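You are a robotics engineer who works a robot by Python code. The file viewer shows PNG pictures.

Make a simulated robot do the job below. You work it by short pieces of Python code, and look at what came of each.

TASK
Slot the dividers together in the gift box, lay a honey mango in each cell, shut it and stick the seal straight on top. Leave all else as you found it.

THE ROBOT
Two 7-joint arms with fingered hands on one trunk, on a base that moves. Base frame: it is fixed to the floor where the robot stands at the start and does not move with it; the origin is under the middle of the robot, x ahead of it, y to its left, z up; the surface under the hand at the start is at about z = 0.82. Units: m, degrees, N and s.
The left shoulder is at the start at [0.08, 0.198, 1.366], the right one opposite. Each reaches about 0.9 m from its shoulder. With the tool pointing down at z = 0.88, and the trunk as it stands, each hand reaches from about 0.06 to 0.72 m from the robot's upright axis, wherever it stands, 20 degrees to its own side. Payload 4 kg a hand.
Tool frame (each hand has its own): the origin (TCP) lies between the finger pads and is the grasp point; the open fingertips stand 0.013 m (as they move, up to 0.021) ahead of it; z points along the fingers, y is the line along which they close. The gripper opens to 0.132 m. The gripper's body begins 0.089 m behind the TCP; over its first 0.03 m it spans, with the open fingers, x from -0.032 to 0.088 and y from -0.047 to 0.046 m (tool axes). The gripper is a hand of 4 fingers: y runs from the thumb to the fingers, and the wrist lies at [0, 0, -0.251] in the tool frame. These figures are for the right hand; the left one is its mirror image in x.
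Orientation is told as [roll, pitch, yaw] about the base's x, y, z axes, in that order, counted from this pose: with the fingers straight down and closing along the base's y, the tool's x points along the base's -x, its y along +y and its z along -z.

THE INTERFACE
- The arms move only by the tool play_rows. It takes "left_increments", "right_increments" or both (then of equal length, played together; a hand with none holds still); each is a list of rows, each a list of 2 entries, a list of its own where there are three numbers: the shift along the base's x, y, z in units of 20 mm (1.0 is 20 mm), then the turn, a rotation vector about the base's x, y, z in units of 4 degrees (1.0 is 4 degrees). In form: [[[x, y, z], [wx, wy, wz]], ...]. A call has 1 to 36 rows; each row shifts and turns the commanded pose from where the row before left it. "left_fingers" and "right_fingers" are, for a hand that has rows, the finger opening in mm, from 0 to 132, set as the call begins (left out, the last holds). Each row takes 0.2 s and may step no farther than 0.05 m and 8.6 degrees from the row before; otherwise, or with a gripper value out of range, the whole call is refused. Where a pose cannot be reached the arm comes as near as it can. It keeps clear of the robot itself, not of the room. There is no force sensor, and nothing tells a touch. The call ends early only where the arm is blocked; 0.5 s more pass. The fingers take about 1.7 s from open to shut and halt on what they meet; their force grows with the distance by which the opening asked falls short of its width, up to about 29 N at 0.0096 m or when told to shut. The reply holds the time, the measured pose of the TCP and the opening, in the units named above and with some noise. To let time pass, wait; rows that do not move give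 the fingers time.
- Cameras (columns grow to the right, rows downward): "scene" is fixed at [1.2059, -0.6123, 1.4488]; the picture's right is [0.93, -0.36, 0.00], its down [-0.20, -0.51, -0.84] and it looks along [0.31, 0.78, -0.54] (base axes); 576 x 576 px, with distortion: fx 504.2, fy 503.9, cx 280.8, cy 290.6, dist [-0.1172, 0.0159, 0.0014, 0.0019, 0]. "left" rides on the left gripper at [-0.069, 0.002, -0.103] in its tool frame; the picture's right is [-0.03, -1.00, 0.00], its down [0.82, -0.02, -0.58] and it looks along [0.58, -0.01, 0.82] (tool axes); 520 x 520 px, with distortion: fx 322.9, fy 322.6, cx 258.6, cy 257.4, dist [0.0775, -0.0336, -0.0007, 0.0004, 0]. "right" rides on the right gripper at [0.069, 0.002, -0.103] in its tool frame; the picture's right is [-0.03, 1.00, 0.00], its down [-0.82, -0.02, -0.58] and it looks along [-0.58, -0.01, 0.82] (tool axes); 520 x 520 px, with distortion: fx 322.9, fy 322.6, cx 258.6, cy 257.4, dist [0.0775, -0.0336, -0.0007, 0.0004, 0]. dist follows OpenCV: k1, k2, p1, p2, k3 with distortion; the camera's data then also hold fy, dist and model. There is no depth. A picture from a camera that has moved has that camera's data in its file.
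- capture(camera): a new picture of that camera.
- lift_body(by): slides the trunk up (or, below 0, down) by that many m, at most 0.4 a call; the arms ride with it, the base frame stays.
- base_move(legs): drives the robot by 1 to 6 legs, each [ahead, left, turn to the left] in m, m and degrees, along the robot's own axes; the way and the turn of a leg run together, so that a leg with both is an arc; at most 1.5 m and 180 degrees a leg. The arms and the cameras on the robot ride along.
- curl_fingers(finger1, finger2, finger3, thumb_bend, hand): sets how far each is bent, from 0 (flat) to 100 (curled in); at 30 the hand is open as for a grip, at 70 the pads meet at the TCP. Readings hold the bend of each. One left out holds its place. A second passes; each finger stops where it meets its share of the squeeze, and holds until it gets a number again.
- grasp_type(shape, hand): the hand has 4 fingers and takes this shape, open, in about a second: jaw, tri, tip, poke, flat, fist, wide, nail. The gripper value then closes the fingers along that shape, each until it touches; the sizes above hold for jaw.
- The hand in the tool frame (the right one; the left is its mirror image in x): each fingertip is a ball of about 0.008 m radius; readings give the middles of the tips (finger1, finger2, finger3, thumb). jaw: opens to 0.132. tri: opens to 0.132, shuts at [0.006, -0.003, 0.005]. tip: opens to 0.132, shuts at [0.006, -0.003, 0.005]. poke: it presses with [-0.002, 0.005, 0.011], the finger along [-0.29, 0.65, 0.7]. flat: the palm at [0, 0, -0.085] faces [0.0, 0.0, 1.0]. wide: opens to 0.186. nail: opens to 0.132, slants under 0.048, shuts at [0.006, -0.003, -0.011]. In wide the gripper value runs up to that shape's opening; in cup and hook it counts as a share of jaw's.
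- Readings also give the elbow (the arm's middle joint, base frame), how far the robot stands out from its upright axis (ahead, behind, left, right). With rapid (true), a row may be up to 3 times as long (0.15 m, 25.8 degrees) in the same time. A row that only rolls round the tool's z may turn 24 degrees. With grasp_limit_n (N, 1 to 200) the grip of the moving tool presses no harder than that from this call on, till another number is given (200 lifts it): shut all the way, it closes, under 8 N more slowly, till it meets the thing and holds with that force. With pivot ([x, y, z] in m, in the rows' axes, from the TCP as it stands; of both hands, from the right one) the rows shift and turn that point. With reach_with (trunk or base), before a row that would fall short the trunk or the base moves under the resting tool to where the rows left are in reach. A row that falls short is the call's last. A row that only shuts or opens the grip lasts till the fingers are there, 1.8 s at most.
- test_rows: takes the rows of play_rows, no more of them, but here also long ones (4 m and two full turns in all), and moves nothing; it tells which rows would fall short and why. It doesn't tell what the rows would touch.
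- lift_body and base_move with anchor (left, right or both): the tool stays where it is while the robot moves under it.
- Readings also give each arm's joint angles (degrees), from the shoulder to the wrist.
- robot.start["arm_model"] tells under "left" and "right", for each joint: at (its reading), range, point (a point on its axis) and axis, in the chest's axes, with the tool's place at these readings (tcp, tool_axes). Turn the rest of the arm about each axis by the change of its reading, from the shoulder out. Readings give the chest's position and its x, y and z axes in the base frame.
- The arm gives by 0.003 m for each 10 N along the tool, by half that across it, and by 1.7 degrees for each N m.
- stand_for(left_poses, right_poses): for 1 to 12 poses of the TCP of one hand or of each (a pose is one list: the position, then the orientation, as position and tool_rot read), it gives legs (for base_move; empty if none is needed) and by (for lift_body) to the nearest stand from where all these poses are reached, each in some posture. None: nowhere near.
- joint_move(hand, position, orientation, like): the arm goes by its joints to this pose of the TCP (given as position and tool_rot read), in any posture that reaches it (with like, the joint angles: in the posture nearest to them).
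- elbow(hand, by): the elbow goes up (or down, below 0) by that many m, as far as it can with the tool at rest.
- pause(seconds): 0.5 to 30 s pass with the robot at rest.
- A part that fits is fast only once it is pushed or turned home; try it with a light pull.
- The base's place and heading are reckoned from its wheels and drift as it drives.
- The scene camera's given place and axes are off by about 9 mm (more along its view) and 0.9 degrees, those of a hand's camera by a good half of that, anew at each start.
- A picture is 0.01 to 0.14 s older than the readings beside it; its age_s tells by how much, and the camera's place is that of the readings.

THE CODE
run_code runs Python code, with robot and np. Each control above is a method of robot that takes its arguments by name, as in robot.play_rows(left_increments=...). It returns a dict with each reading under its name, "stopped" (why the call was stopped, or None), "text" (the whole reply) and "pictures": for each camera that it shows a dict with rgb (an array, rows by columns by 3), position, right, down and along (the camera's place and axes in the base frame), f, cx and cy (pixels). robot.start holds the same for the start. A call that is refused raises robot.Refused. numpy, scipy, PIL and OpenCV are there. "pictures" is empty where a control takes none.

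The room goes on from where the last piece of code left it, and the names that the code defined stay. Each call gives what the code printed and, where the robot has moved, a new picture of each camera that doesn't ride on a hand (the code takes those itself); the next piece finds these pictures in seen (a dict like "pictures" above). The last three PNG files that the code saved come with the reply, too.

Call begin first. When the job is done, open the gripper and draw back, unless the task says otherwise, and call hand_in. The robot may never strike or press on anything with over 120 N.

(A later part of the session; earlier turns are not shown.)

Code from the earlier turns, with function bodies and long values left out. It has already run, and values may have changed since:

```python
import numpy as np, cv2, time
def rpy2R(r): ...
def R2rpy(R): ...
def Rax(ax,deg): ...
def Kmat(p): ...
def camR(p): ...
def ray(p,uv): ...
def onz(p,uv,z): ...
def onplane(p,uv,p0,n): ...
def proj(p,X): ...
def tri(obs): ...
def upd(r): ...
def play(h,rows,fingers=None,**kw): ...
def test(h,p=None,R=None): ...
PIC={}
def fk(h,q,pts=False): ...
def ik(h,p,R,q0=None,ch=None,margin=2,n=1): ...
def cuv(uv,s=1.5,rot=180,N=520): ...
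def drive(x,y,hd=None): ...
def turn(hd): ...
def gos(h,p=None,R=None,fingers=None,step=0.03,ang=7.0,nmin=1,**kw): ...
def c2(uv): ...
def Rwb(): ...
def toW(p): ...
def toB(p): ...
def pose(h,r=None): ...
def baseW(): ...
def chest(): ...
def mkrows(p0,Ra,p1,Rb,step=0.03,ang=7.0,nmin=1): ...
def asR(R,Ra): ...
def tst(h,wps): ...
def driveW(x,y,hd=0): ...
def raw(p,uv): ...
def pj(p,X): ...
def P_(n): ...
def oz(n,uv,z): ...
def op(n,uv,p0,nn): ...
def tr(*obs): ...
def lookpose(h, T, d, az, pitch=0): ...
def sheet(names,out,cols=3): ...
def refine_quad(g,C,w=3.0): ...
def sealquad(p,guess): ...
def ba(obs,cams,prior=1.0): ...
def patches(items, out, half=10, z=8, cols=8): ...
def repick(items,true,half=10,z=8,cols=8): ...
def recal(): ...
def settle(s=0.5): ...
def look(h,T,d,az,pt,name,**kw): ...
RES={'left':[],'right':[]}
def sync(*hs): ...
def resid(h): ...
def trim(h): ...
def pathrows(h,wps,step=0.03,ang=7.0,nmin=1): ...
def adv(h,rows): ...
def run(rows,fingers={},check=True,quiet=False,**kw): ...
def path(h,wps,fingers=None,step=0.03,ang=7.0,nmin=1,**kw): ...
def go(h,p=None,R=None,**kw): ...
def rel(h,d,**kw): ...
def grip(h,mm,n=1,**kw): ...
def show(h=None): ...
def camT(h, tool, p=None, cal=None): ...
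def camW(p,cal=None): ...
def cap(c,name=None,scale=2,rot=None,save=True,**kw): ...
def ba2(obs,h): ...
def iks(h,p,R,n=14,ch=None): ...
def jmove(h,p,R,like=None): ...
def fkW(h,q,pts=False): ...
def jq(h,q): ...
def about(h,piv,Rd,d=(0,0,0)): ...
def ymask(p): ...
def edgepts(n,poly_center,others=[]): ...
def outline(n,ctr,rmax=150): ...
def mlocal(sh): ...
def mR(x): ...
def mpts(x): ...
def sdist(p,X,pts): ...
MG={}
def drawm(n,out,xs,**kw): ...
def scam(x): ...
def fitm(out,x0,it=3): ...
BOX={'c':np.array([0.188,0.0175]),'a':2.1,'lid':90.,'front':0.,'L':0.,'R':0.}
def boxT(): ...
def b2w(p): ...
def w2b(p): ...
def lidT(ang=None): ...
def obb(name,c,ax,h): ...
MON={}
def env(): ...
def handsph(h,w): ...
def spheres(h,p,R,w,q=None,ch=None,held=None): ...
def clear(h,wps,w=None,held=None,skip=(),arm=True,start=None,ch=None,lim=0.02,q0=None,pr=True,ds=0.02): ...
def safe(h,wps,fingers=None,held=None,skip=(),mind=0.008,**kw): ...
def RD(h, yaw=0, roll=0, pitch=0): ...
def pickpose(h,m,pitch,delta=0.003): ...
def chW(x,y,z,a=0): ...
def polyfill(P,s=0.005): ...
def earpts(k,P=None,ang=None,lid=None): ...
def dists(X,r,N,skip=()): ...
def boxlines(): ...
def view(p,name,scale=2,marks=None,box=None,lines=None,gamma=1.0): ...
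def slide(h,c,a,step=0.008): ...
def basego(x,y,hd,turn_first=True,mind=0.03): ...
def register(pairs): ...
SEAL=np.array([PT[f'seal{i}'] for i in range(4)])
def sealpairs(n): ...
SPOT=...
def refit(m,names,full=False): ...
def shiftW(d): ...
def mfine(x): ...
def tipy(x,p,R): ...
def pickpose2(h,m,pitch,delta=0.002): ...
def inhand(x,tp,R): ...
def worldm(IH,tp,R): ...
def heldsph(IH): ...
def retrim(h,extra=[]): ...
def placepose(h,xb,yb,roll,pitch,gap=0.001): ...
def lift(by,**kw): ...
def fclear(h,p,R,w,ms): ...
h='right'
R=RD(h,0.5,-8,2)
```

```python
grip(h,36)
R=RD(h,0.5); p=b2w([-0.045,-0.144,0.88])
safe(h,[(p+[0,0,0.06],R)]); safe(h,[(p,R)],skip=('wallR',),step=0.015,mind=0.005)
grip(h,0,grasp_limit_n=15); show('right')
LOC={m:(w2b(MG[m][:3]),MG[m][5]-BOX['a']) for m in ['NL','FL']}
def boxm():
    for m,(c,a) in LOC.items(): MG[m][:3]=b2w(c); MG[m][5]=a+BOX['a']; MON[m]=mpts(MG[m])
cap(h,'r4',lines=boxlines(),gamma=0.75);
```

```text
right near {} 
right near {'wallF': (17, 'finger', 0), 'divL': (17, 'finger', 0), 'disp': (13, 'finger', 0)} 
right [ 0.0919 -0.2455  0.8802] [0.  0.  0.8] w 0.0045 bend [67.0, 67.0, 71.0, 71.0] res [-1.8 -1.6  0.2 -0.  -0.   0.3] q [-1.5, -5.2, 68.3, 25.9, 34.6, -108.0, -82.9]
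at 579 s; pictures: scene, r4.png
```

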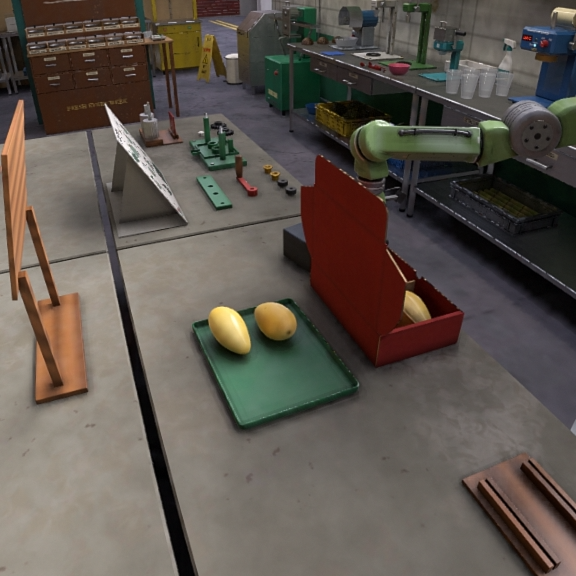

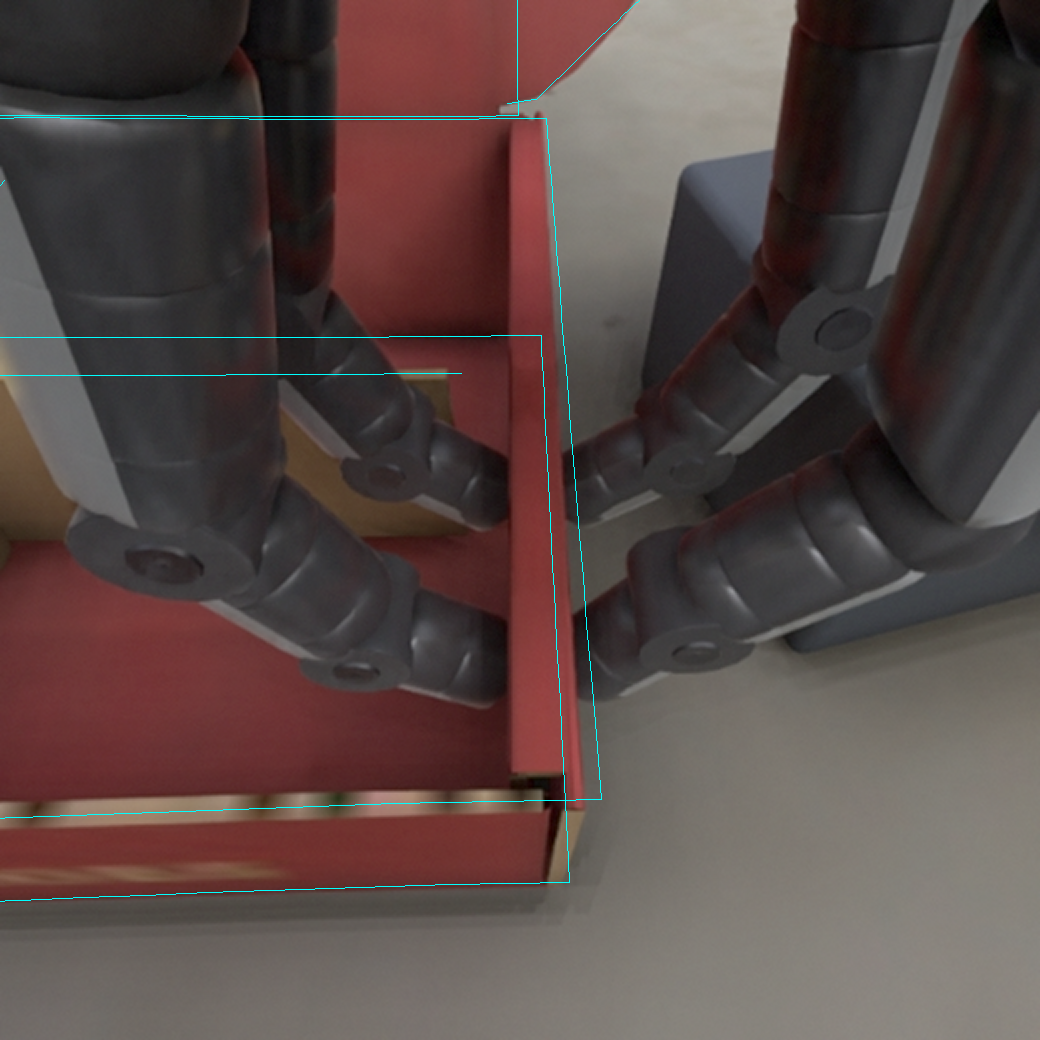

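```python
slide(h,(0.137,0.04),0.5,step=0.006); boxm(); settle(); show('right')
cap(h,'r5',lines=boxlines(),gamma=0.75); cap('scene','s5',lines=boxlines());
```

```text
right [ 0.0938 -0.1078  0.8816] [0.  0.  0.5] w 0.0043 bend [67.0, 67.0, 71.0, 71.0] res [ 0.5 -3.4  1.6  0.   0.  -0. ] q [-19.1, -18.8, 78.7, 28.6, 34.2, -107.3, -65.4]
at 585 s; pictures: scene, r5.png, s5.png
```

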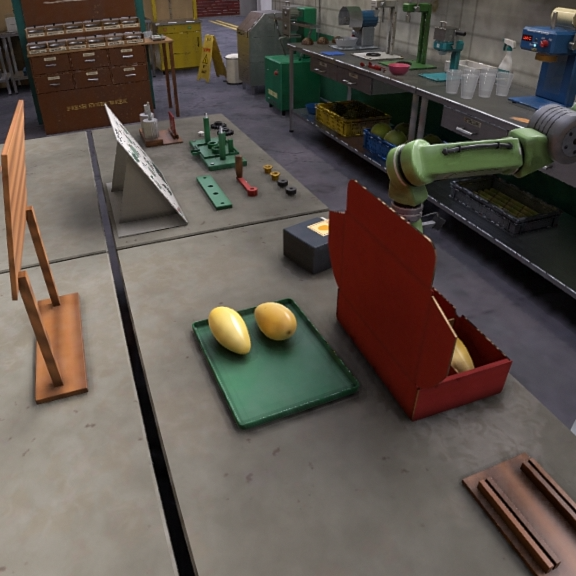

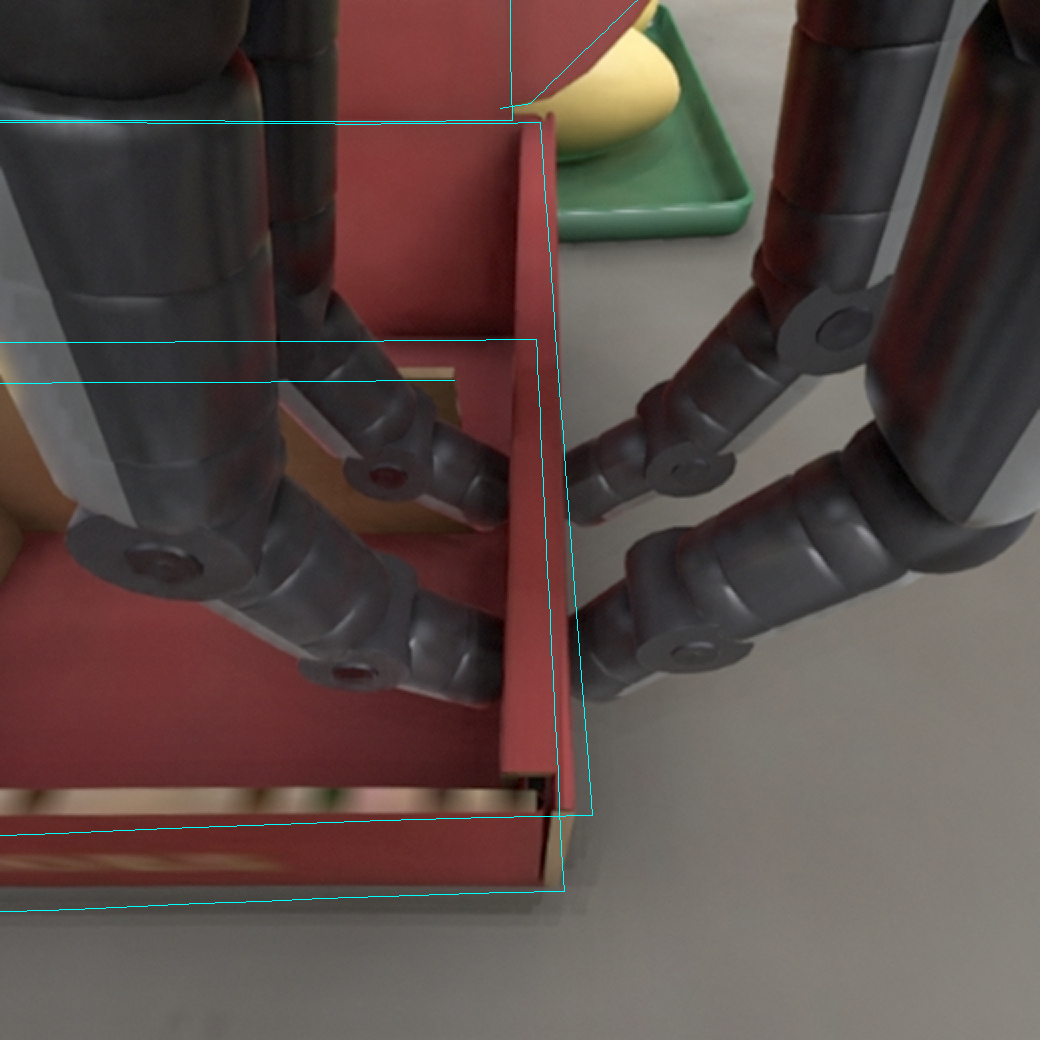

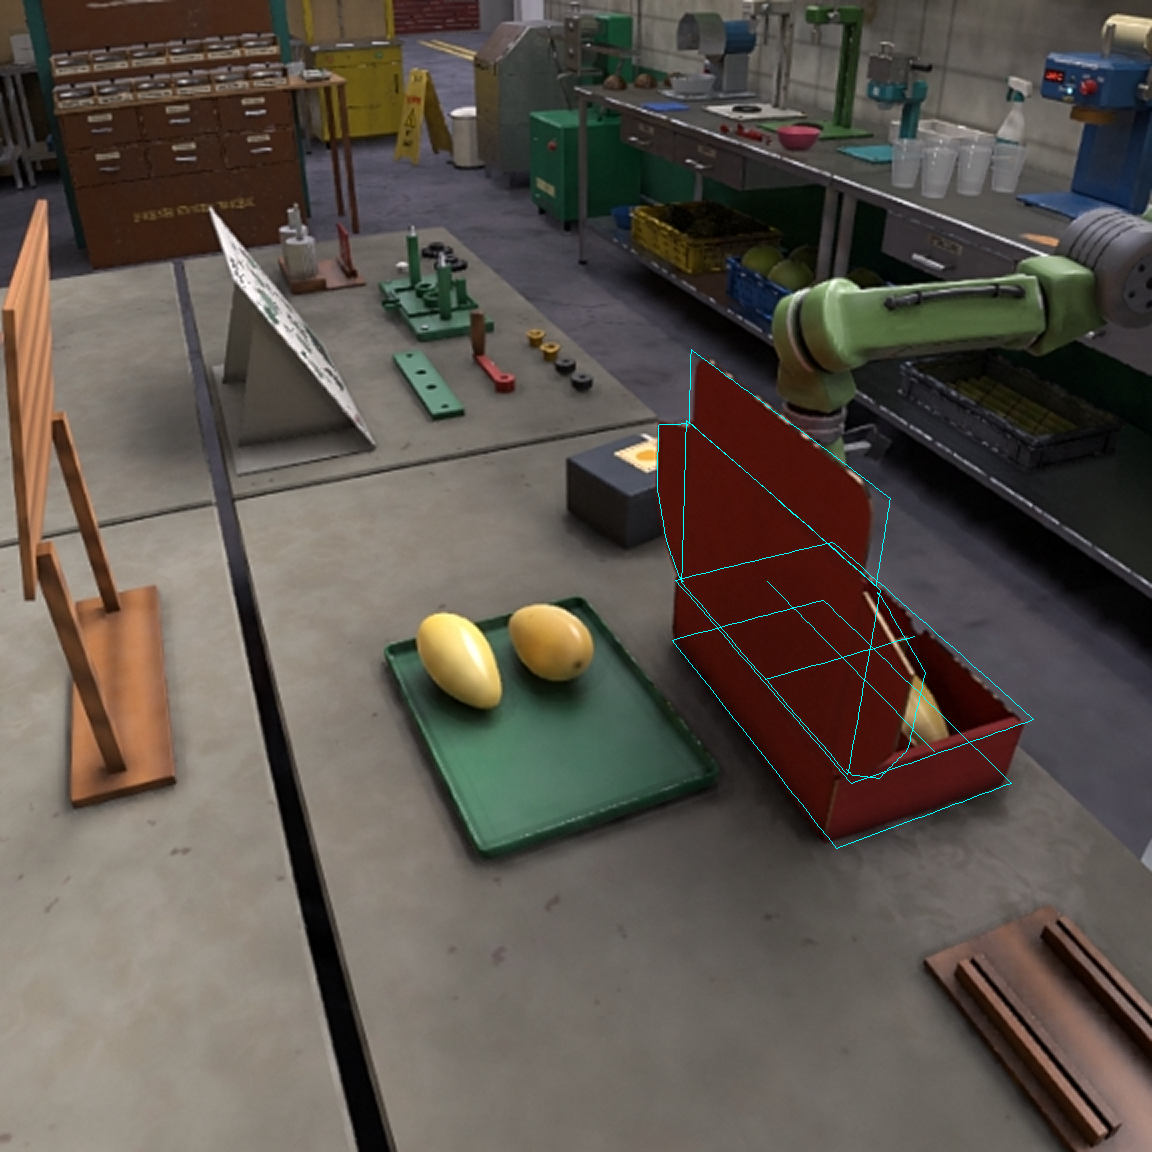

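```python
BOX.update(c=np.array([0.1415,0.036]),a=-1.0); boxm()
grip(h,36); rel(h,[0,0,0.07],step=0.02)
wps=[((0.07,-0.2,1.0),RD(h,0)),((-0.04,-0.36,1.01),RD(h,-20)),((-0.19,-0.42,1.01),RD(h,-40))]
print(tst(h,wps)); safe(h,wps); show()
basego(-0.297,-0.20,0,True)
```

```text
every row is in reach
right near {} 
off aim right [-2.6 -2.4  2.1 -0.1 -0.2  0.2]
left [0.1978 0.5193 0.9997] [  -0.4    0.  -154.8] w 0.0601 bend [52.0, 52.0, 52.0, 52.0] res [-2.2 -0.7 -0.3  0.4  0.2  0.2] q [61.1, -27.7, 92.3, 44.0, 53.1, -139.2, -44.6]
right [-0.1926 -0.4224  1.0121] [  0.1  -0.2 -39.8] w 0.0356 bend [59.0, 59.0, 59.0, 59.0] res [-2.6 -2.4  2.1 -0.1 -0.2  0.2] q [43.9, -24.5, 93.1, 41.0, 55.2, -141.3, -67.3]
baseW [ -0.2972   0.1689 -28.3329] trunk [-0.806, 0.034] t 592.5
left (np.float64(0.14200000000000046), 'rack', 'finger')
right (np.float64(0.09999999999999945), 'disp', 'finger')
left [-0.0244  0.3442  0.9968] [  -0.2   -0.1 -126.7] w 0.0601 bend [52.0, 52.0, 52.0, 52.0] res [0. 0. 0. 0. 0. 0.] q [61.1, -27.7, 92.2, 44.0, 53.0, -139.2, -44.6]
right [ 0.0769 -0.6684  1.0123] [  0.1  -0.2 -11.5] w 0.0356 bend [59.0, 59.0, 59.0, 59.0] res [0. 0. 0. 0. 0. 0.] q [43.8, -24.4, 92.9, 41.0, 55.2, -141.3, -67.4]
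baseW [-0.2964 -0.1977  0.0671] trunk [-0.785, 0.055] t 596.6
at 597 s; pictures: scene
```

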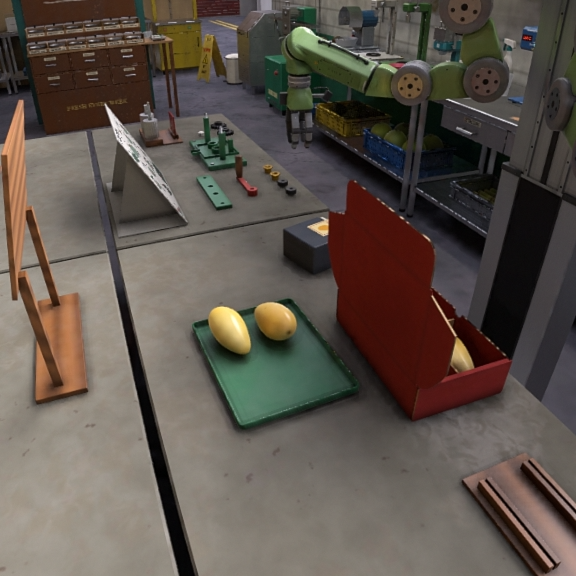

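```python
basego(-0.297,-0.198,31,True)
grip(h,132)
wps=[((0.19,-0.37,1.0),RD(h,10,0,-8))]
print(tst(h,wps)); clear(h,wps)
print(SPOT if 'SPOT' in globals() else None)
cap(h,'r6',lines=boxlines()+[np.vstack([SEAL,SEAL[:1]])],gamma=0.8);
```

```text
left (np.float64(0.1575867529078482), 'wallL', 'finger')
right (np.float64(0.10263274922682095), 'disp', 'finger')
left [-0.3367  0.4033  0.9993] [ -0.4   0.  -96.2] w 0.0601 bend [52.0, 52.0, 52.0, 52.0] res [0. 0. 0. 0. 0. 0.] q [61.1, -27.6, 92.2, 44.0, 53.1, -139.2, -44.6]
right [ 0.2666 -0.4173  1.011 ] [ 0.2 -0.1 19.1] w 0.0356 bend [59.0, 59.0, 59.0, 59.0] res [0. 0. 0. 0. 0. 0.] q [43.8, -24.4, 92.9, 41.0, 55.1, -141.3, -67.4]
baseW [-0.2936 -0.1951 30.5671] trunk [-0.785, 0.055] t 598.7
every row is in reach
right near {} 
[array([0.4584, 0.1525, 0.8195]), array([0.5115, 0.1833, 0.8195]), array([0.3097, 0.2256, 0.8195]), array([0.2955, 0.2567, 0.8195]), array([0.4189, 0.1963, 0.8195])]
at 600 s; pictures: scene, r6.png
```

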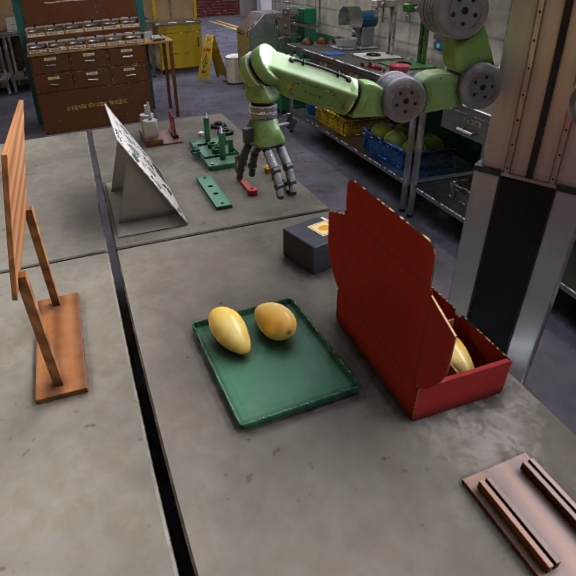

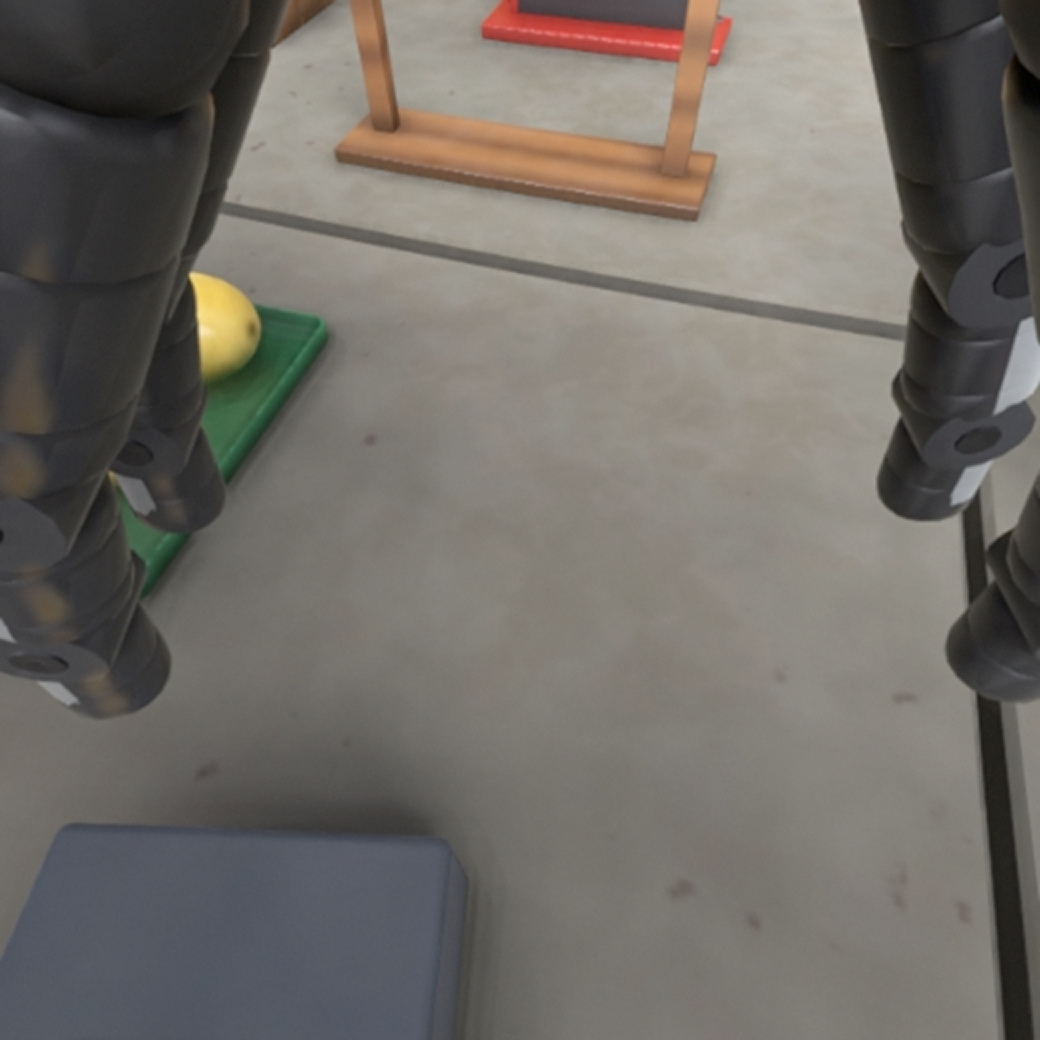

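```python
def mirror(d,pt,z=0.96,roll=-3): return ((d[0],BOX['c'][1]-(d[1]+0.10),z),RD('right',0,roll,pt))
TRR=[mirror((0.36,0.2),0),mirror((0.26,0.21),-15),mirror((0.17,0.2),-18),mirror((0.135,0.12),-11),mirror((0.115,0.03),-4)]
print([np.round(t[0],3) for t in TRR])
wps=[((0.28,-0.33,0.99),RD(h,5,0,-8))]+TRR[1:]
print(tst(h,wps)); clear(h,wps,132,lim=0.04)
for w in wps: print(np.round(ik(h,w[0],w[1])[2]))
```

```text
[array([ 0.36 , -0.264,  0.96 ]), array([ 0.26 , -0.274,  0.96 ]), array([ 0.17 , -0.264,  0.96 ]), array([ 0.135, -0.184,  0.96 ]), array([ 0.115, -0.094,  0.96 ])]
right hand would fall short: row 8 (row 8: the arm would meet the robot's body; short by 0.04 m and 3.0 degrees; another posture of the arm reaches the last pose; with reach_with the robot looks for a place from which the rows are in reach)
right near {'earR': (25, 'finger', 2)} 
[  30.  -13.   91.   24.   54. -142.  -40.]
[  25.   -9.   87.   18.   60. -142.  -28.]
[  23.  -34.   93.   40.   77. -161.   -9.]
[   7.  -45.   93.   55.   66. -146.   -6.]
[ -10.  -43.   93.   54.   54. -132.    0.]
at 600 s; pictures: scene
```

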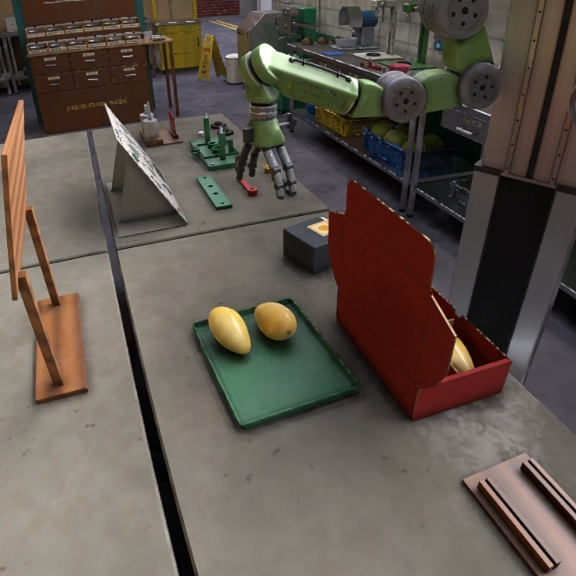

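```python
basego(-0.298,-0.238,28.3,True)
lift(0.018)
print(tst(h,wps)); clear(h,wps,132,lim=0.04)
for w in wps: print(np.round(ik(h,w[0],w[1])[2]))
```

```text
left (np.float64(0.3133242843058121), 'table', 'finger')
right (np.float64(0.10122378839632387), 'disp', 'finger')
left [-0.3183  0.3606  1.0008] [ -0.4   0.2 -98.4] w 0.0601 bend [52.0, 52.0, 52.0, 52.0] res [0. 0. 0. 0. 0. 0.] q [61.2, -27.8, 92.3, 44.1, 53.1, -139.2, -44.6]
right [ 0.2523 -0.4845  1.0113] [ 0.4 -0.3 16.7] w 0.1302 bend [30.0, 30.0, 29.0, 31.0] res [0. 0. 0. 0. 0. 0.] q [43.9, -24.5, 93.0, 41.1, 55.2, -141.3, -67.4]
baseW [-0.2995 -0.2368 28.3671] trunk [-0.785, 0.055] t 602.2
left [-0.3164  0.363   1.0166] [ -0.3   0.  -98.4] w 0.0601 bend [52.0, 52.0, 52.0, 52.0] res [ 1.9  2.5  0.  -0.2 -0.1 -0. ] q [61.1, -27.8, 92.8, 43.7, 53.2, -139.4, -44.5]
right [ 0.2519 -0.4809  1.0301] [ 0.2 -0.1 16.7] w 0.1302 bend [30.0, 30.0, 29.0, 31.0] res [-0.4  3.6  0.  -0.2  0.1 -0. ] q [43.9, -24.5, 93.6, 40.6, 55.2, -141.3, -67.4]
baseW [-0.2994 -0.2365 28.3671] trunk [-0.803, 0.037] t 603.7
every row is in reach
right near {'earR': (25, 'finger', 2)} 
[  22.   -8.   85.   23.   52. -138.  -36.]
[  17.   -3.   79.   16.   58. -137.  -27.]
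[  14.  -28.   93.   30.   67. -146.  -15.]
[  -1.  -37.   93.   42.   60. -136.   -8.]
[ -17.  -32.   93.   38.   48. -124.   -1.]
at 604 s; pictures: scene
```

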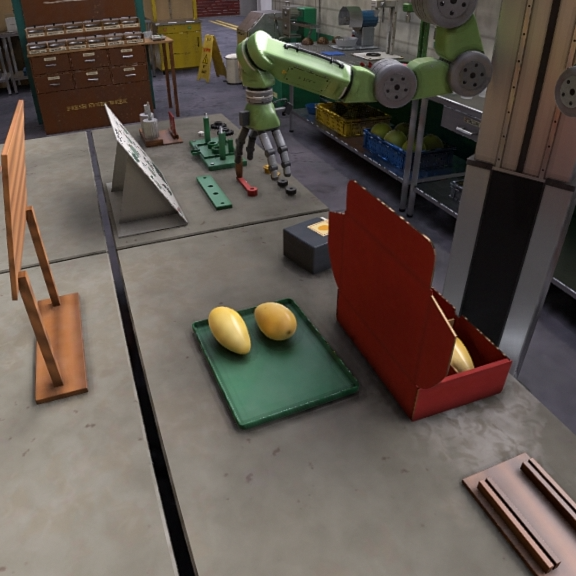

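```python
safe(h,[((0.25,-0.38,0.99),RD(h,5,0,-8)),((0.175,-0.31,0.97),RD(h,0,0,-21))]); settle(); show('right'); print(np.round(RES[h],1))
trim(h)
cap(h,'r7',lines=boxlines()+[np.vstack([SEAL,SEAL[:1]])],gamma=0.8);
```

```text
right near {} 
off aim right [-2.6  3.6  1.1 -0.1 -0.   0.2]
right [ 0.1725 -0.3067  0.9706] [-0.3 21.2 -0. ] w 0.1302 bend [30.0, 30.0, 29.0, 31.0] res [-2.5  3.3  0.6 -0.3  0.2  0.1] q [18.6, -26.5, 96.3, 25.4, 71.8, -157.4, -11.2]
[[-0.4  3.6  0.  -0.2  0.1 -0. ]]
trim right [-0.3988  3.5792  0.     -0.249   0.1342 -0.0007] 1
at 606 s; pictures: scene, r7.png
```

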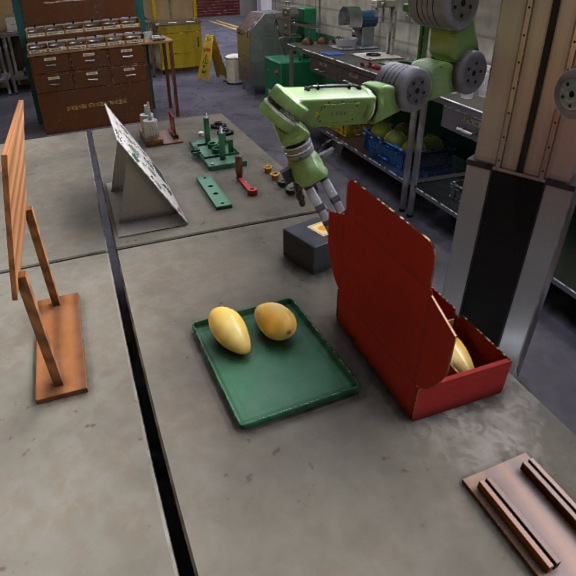

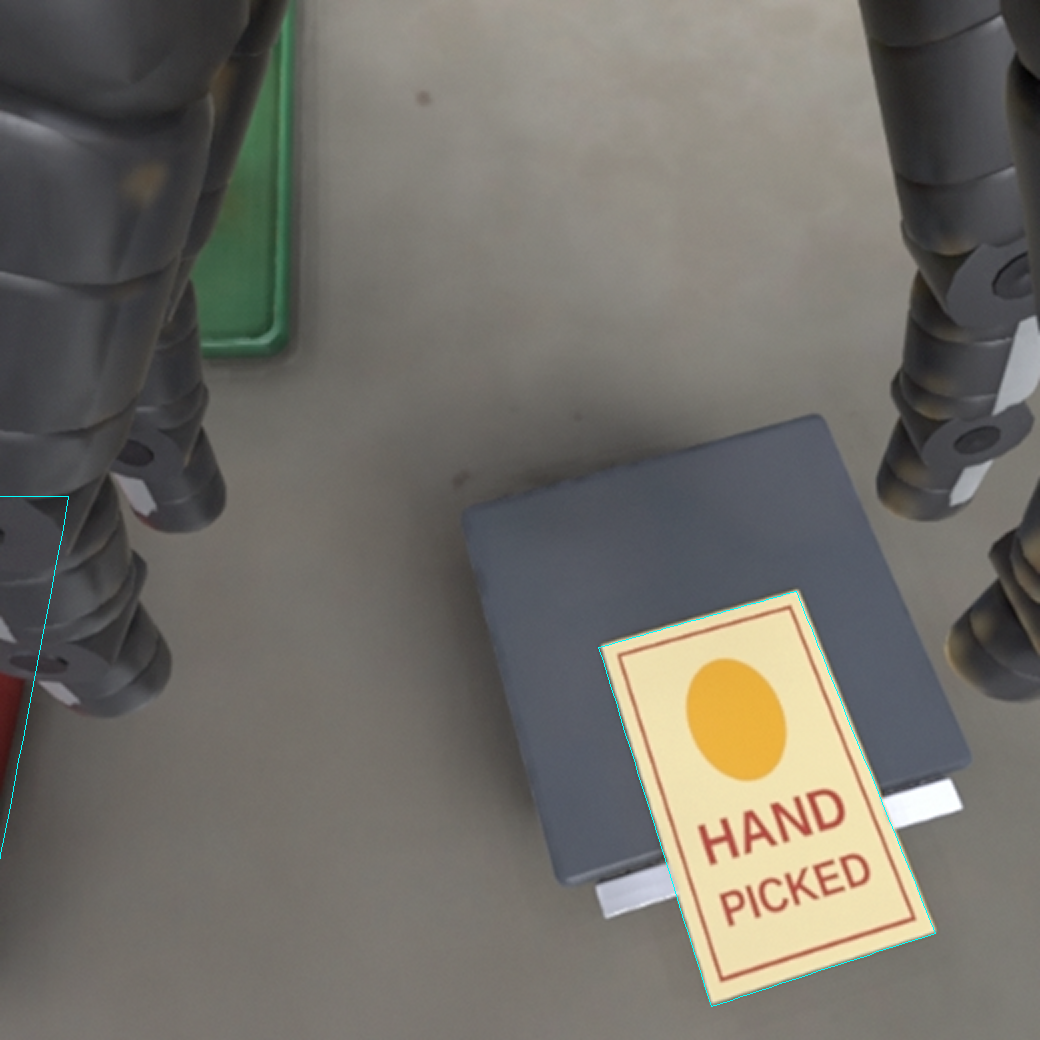

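```python
print([np.round(1000*(a-b),1) for a,b in sealpairs('r7')])
RES[h]=[np.array([-2.2,0,1.1,0.1,-0.1,0.2]),np.array([-2.1,-0.3,0.6,0,0.1,0.1]),np.zeros(6)]; trim(h)
safe(h,TRR[2:]+[((0.125,-0.02,0.955),RD(h,-1))]); settle(); show('right')
cap(h,'r8',lines=boxlines(),gamma=0.7);
```

```text
[array([ 1. , -0.4, -0.1]), array([ 0.7, -0.6, -0.1]), array([ 0.5, -0. ,  0.1]), array([0.9, 0.1, 0.2])]
trim right [-1.4333 -0.1     0.5667  0.0333  0.      0.1   ] 3
right near {} 
right [ 0.1265 -0.0209  0.9532] [ 0.   0.3 -0.9] w 0.1302 bend [30.0, 30.0, 29.0, 31.0] res [ 1.5 -0.9 -1.8  0.   0.3  0.1] q [-25.2, -12.2, 77.6, 35.8, 44.9, -126.6, 9.3]
at 610 s; pictures: scene, r8.png
```

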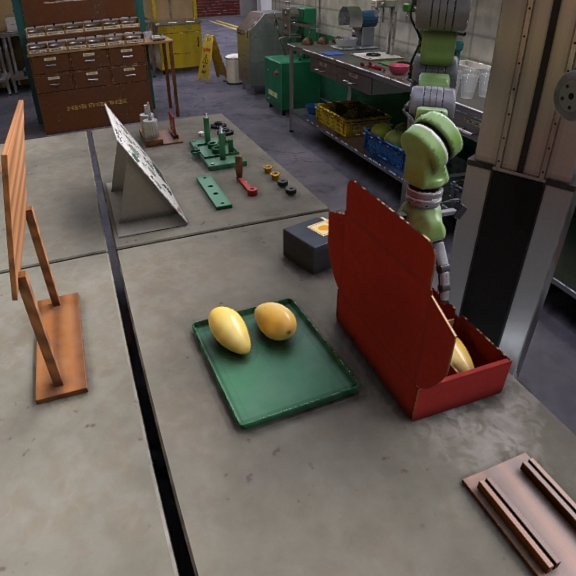

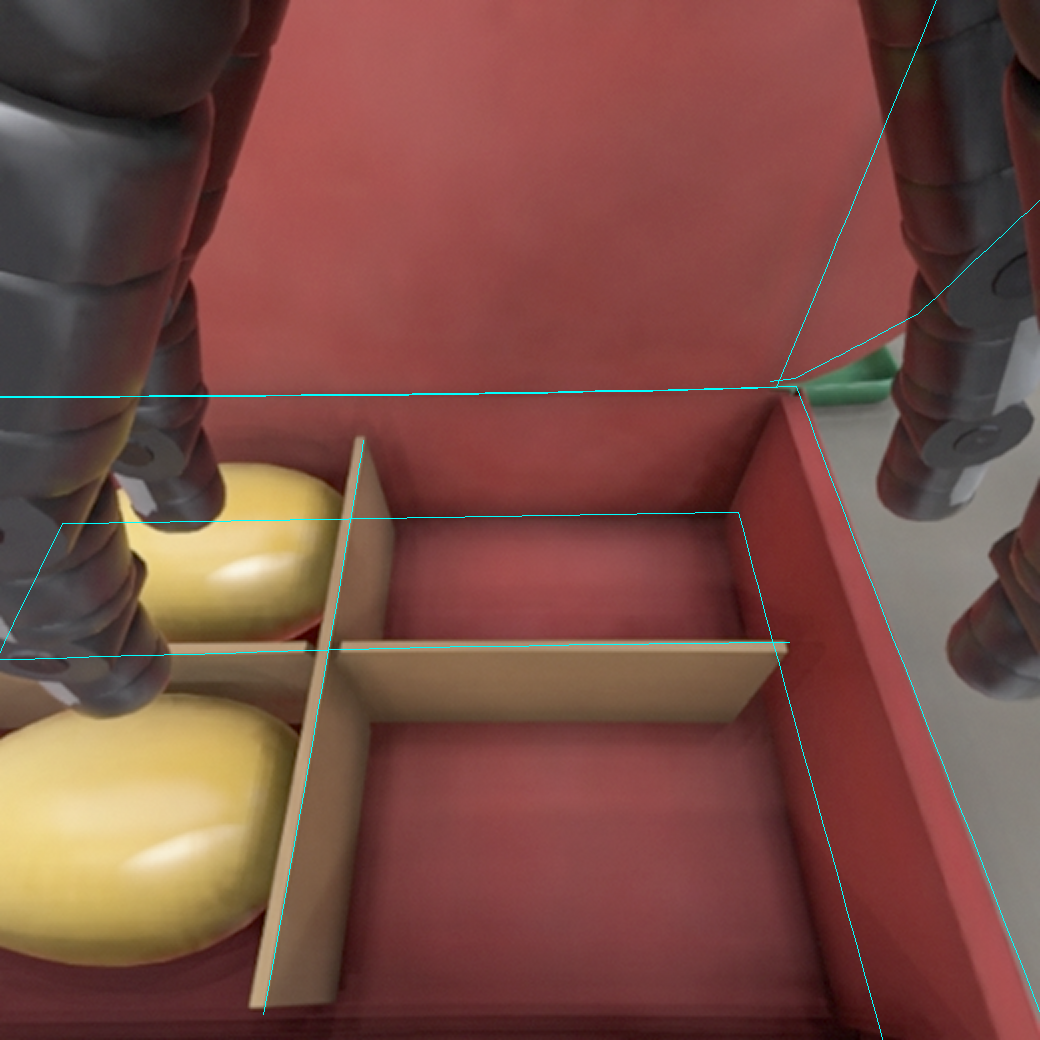

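```python
for uv,z in [((781,397),.894),((1002,1039),.894),((360,437),.8825),((258,1006),.8825),((787,647),.8825),((170,648),.8825),((600,514),.8225),((600,1016),.8225)]: print(uv,w2b(oz('r8',uv,z)))
p,R=pickpose2(h,'NR',-2,-0.004); print(p,R2rpy(R))
wps=TRR[::-1][:4]+[((0.345,-0.22,0.96),RD(h,5,-6,-3)),(p+[0,0,0.085],R)]
print(tst(h,wps)); clear(h,wps+[(p,R)],112,lim=0.04)
pF,RF=pickpose2(h,'FR',8,-0.004); print(pF,R2rpy(RF)); clear(h,[(pF+[0,0,0.085],RF),(pF,RF)],112,start=(p+[0,0,0.085],R),lim=0.04)
```

```text
(781, 397) [ 0.0866 -0.1413  0.894 ]
(1002, 1039) [-0.086  -0.1391  0.894 ]
(360, 437) [0.0821 0.0065 0.8825]
(258, 1006) [-0.079   0.0065  0.8825]
(787, 647) [-0.0014 -0.1249  0.8825]
(170, 648) [0.0021 0.0493 0.8825]
(600, 514) [ 0.0896 -0.0859  0.8225]
(600, 1016) [-0.0838 -0.07    0.8225]
tips y [ 0.0616 -0.0616  0.0616 -0.0616] adj [-0.1211  0.1221  0.1844]
[ 0.3621 -0.1155  0.8548] [8.1155 2.006  9.8517]
every row is in reach
right near {'table': (13, 'finger', 6), 'tray': (-1, 'finger', 6), 'NR': (2, 'finger', 6), 'FR': (31, 'finger', 6), 'earR': (28, 'bump', 1)} 
tips y [ 0.0615 -0.0615  0.0615 -0.0615] adj [0.0855 0.0919 0.0598]
[ 0.4485 -0.1188  0.8554] [-10.327   -7.8826  10.8841]
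right near {'table': (9, 'finger', 1), 'front': (13, 'forearm', 1), 'tray': (-4, 'finger', 1), 'NR': (31, 'finger', 1), 'FR': (2, 'finger', 1)} IK miss 0.020
at 610 s; pictures: scene
```

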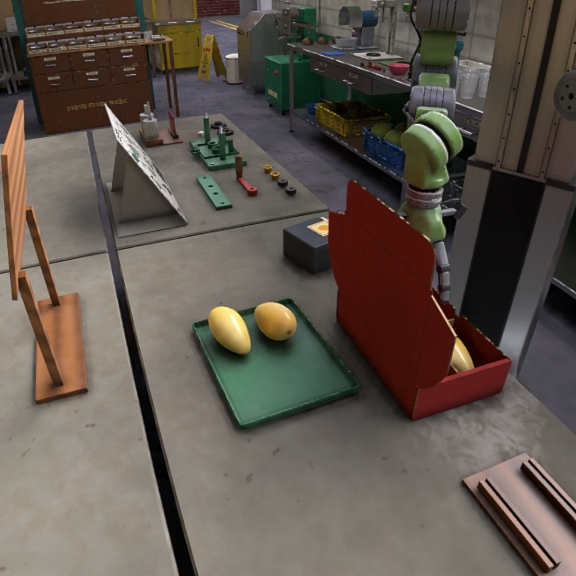

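```python
BOX.update(c=np.array([0.1425,0.036]),a=-1.5,cross=(0.0,0.0065)); boxm()
safe(h,wps); settle(); show('right'); print(np.round(RES[h],1))
cap(h,'r9',save=False); x=refit('NR',['r9']); x2=refit('FR',['r9']); drawm('r9','r9',[x,x2],gamma=0.8)
```

```text
right near {} 
right [ 0.3647 -0.1141  0.9384] [8.1 2.  9.9] w 0.1302 bend [30.0, 30.0, 29.0, 31.0] res [ 2.7  1.4 -1.4 -0.  -0.   0. ] q [4.5, 29.9, 36.5, 27.1, 46.3, -114.4, -37.6]
[[-0.8  0.1  0.5  0.1 -0.1  0.1]
 [-0.7 -0.2  0.  -0.   0.1 -0. ]
 [ 1.4  0.1 -0.6 -0.   0.  -0.1]
 [ 1.4 -1.1 -2.2  0.   0.3  0.1]
 [ 2.2  1.4 -1.5 -0.   0.2  0.1]]
NR moved mm [ 0.1 -1.9 -0.1] ang [ 22.1  -8.5 100.1] shape [ 0.0603  0.0334  0.0275  0.198  -0.0404 -0.0023 -0.0012] n [60]
FR moved mm [ 0.  -1.9 -0.1] ang [ 21.  -10.6 -80.8] shape [ 0.0605  0.0328  0.0276  0.2104  0.0027 -0.0016 -0.0007] n [60]
at 616 s; pictures: scene, r9.png
```

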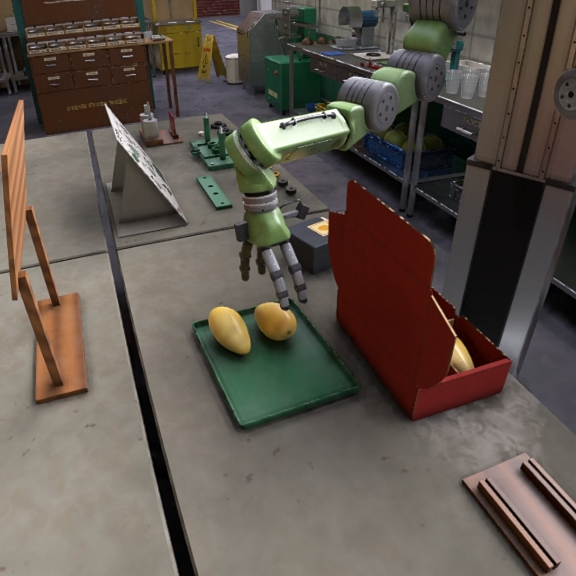

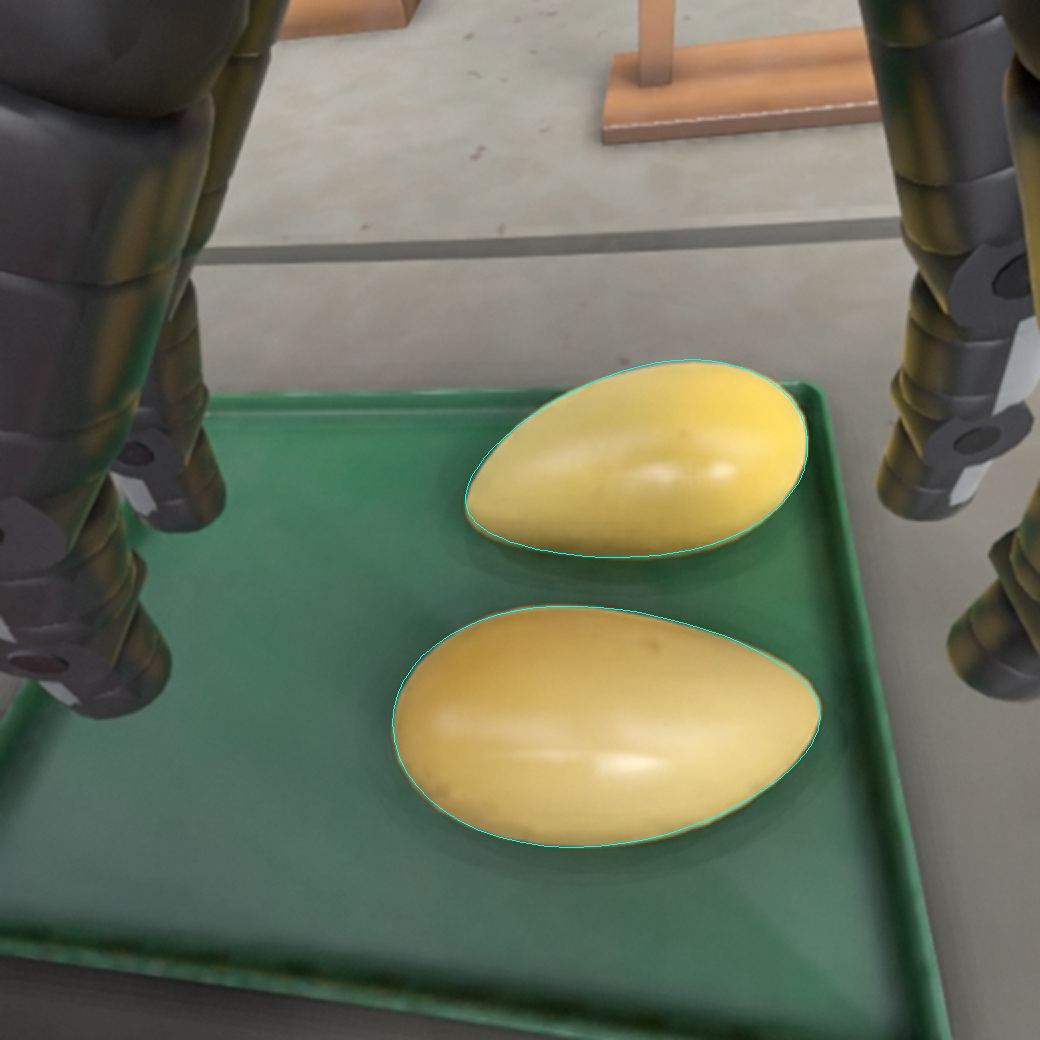

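```python
print('rim',oz('r9',(890,760),0.833),oz('r9',(860,580),0.833))
MG['NR']=x; MG['FR']=x2; MON['NR']=mpts(x); MON['FR']=mpts(x2)
p,R=pickpose2(h,'NR',-2,-0.004)
X,r,N=spheres(h,p,R,108); k=np.argsort(X[:,2])[:4]; print(X[k],fclear(h,p,R,108,['NR','FR']))
grip(h,108); go(h,p+[0,0,0.085],R); go(h,p+[0,0,0.03],R,step=0.015); go(h,p,R,step=0.006); settle(); show('right')
cap(h,'r10',save=False); drawm('r10','r10',[MG['NR']],gamma=0.8)
```

```text
rim [ 0.3629 -0.1986  0.833 ] [ 0.4204 -0.198   0.833 ]
tips y [ 0.0605 -0.0605  0.0605 -0.0605] adj [-0.0127  0.1614  0.1381]
[[ 0.3893 -0.1741  0.8403]
 [ 0.3539 -0.1805  0.8416]
 [ 0.3897 -0.1757  0.8449]
 [ 0.3543 -0.1821  0.8461]] {'NR': np.float64(1.0), 'FR': np.float64(31.2)}
right [ 0.363  -0.1174  0.8552] [ 8.5  2.  10.5] w 0.1051 bend [38.0, 37.0, 38.0, 38.0] res [ 1.7  0.2  0.1 -0.  -0.   0.2] q [4.9, 37.0, 19.8, 23.0, 37.7, -95.5, -49.7]
at 622 s; pictures: scene, r10.png
```

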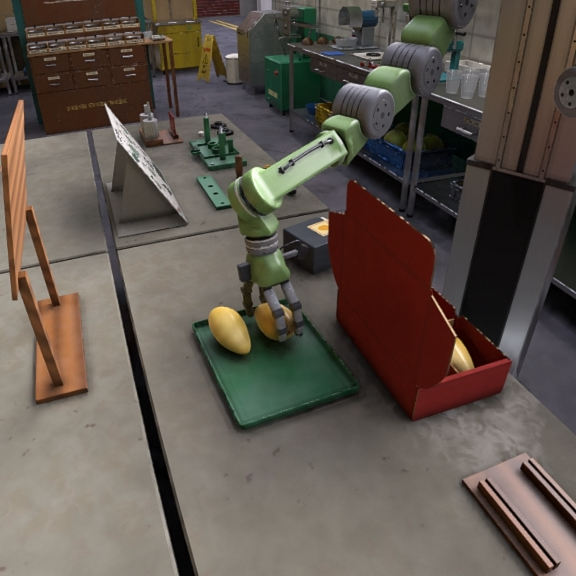

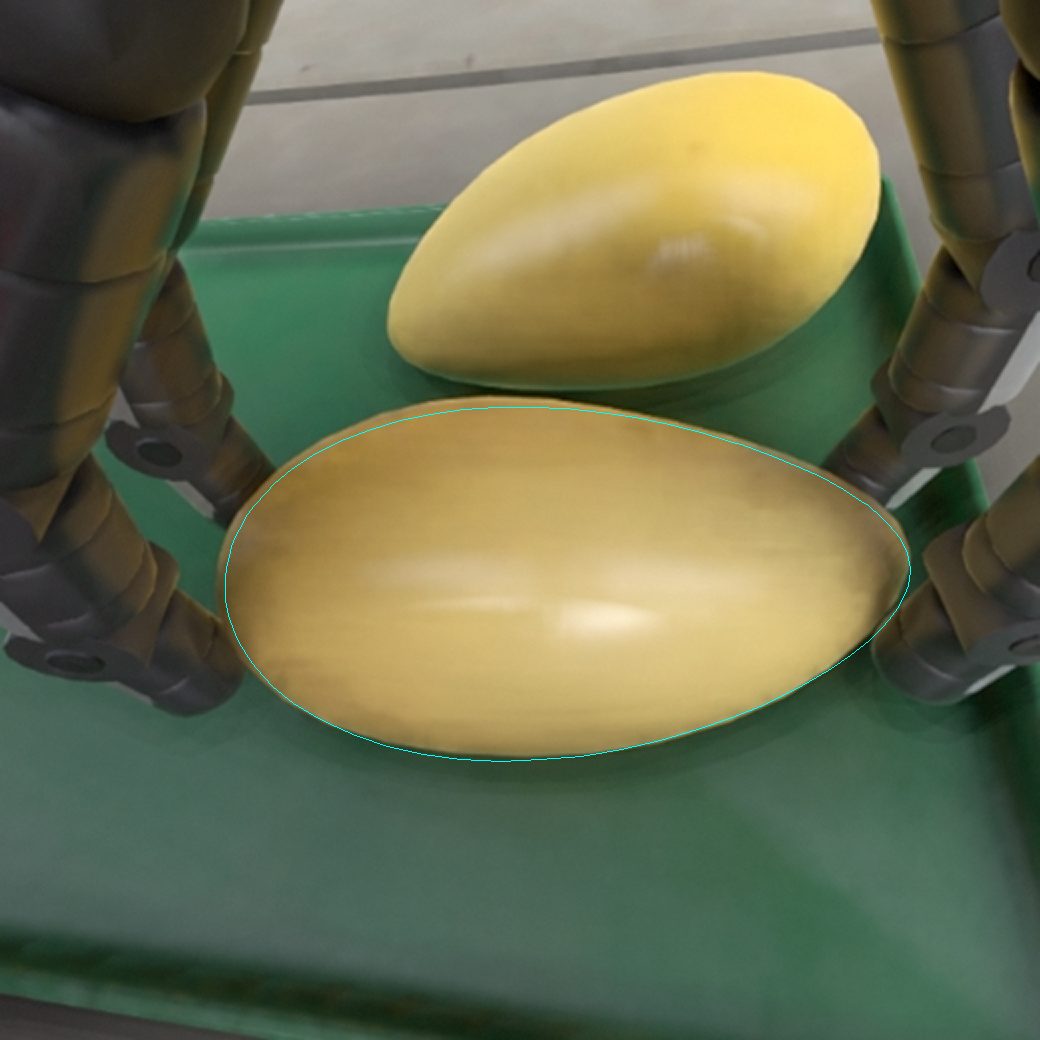

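```python
grip(h,0,grasp_limit_n=10); settle(); show('right')
cap(h,'r11',save=False); MG['NR']=refit('NR',['r11']); IH=inhand(MG['NR'],*PIC['r11']['best']); print(IH[0])
rel(h,[0,0,0.012],step=0.004); settle(1.0); show('right')
cap(h,'r12',save=False); drawm('r12','r12',[worldm(IH,*PIC['r12']['best'])],gamma=0.8)
```

```text
right [ 0.3631 -0.1175  0.8551] [ 8.5  2.  10.5] w 0.0926 bend [41.0, 43.0, 46.0, 40.0] res [ 1.8  0.   0.  -0.  -0.   0.2] q [4.9, 37.0, 19.9, 23.0, 37.7, -95.5, -49.7]
NR moved mm [ 0.1 -1.4  0.3] ang [18.2 -8.7 96.8] shape [ 0.062   0.0343  0.0271  0.2227 -0.0737 -0.0012 -0.0009] n [46]
[ 0.0034 -0.0031  0.    ]
right [ 0.363  -0.1179  0.8686] [ 8.5  2.  10.5] w 0.0849 bend [40.0, 43.0, 54.0, 41.0] res [ 1.7 -0.3  1.5 -0.  -0.   0.2] q [5.0, 35.0, 23.3, 23.7, 38.9, -98.5, -48.1]
at 625 s; pictures: scene, r12.png
```

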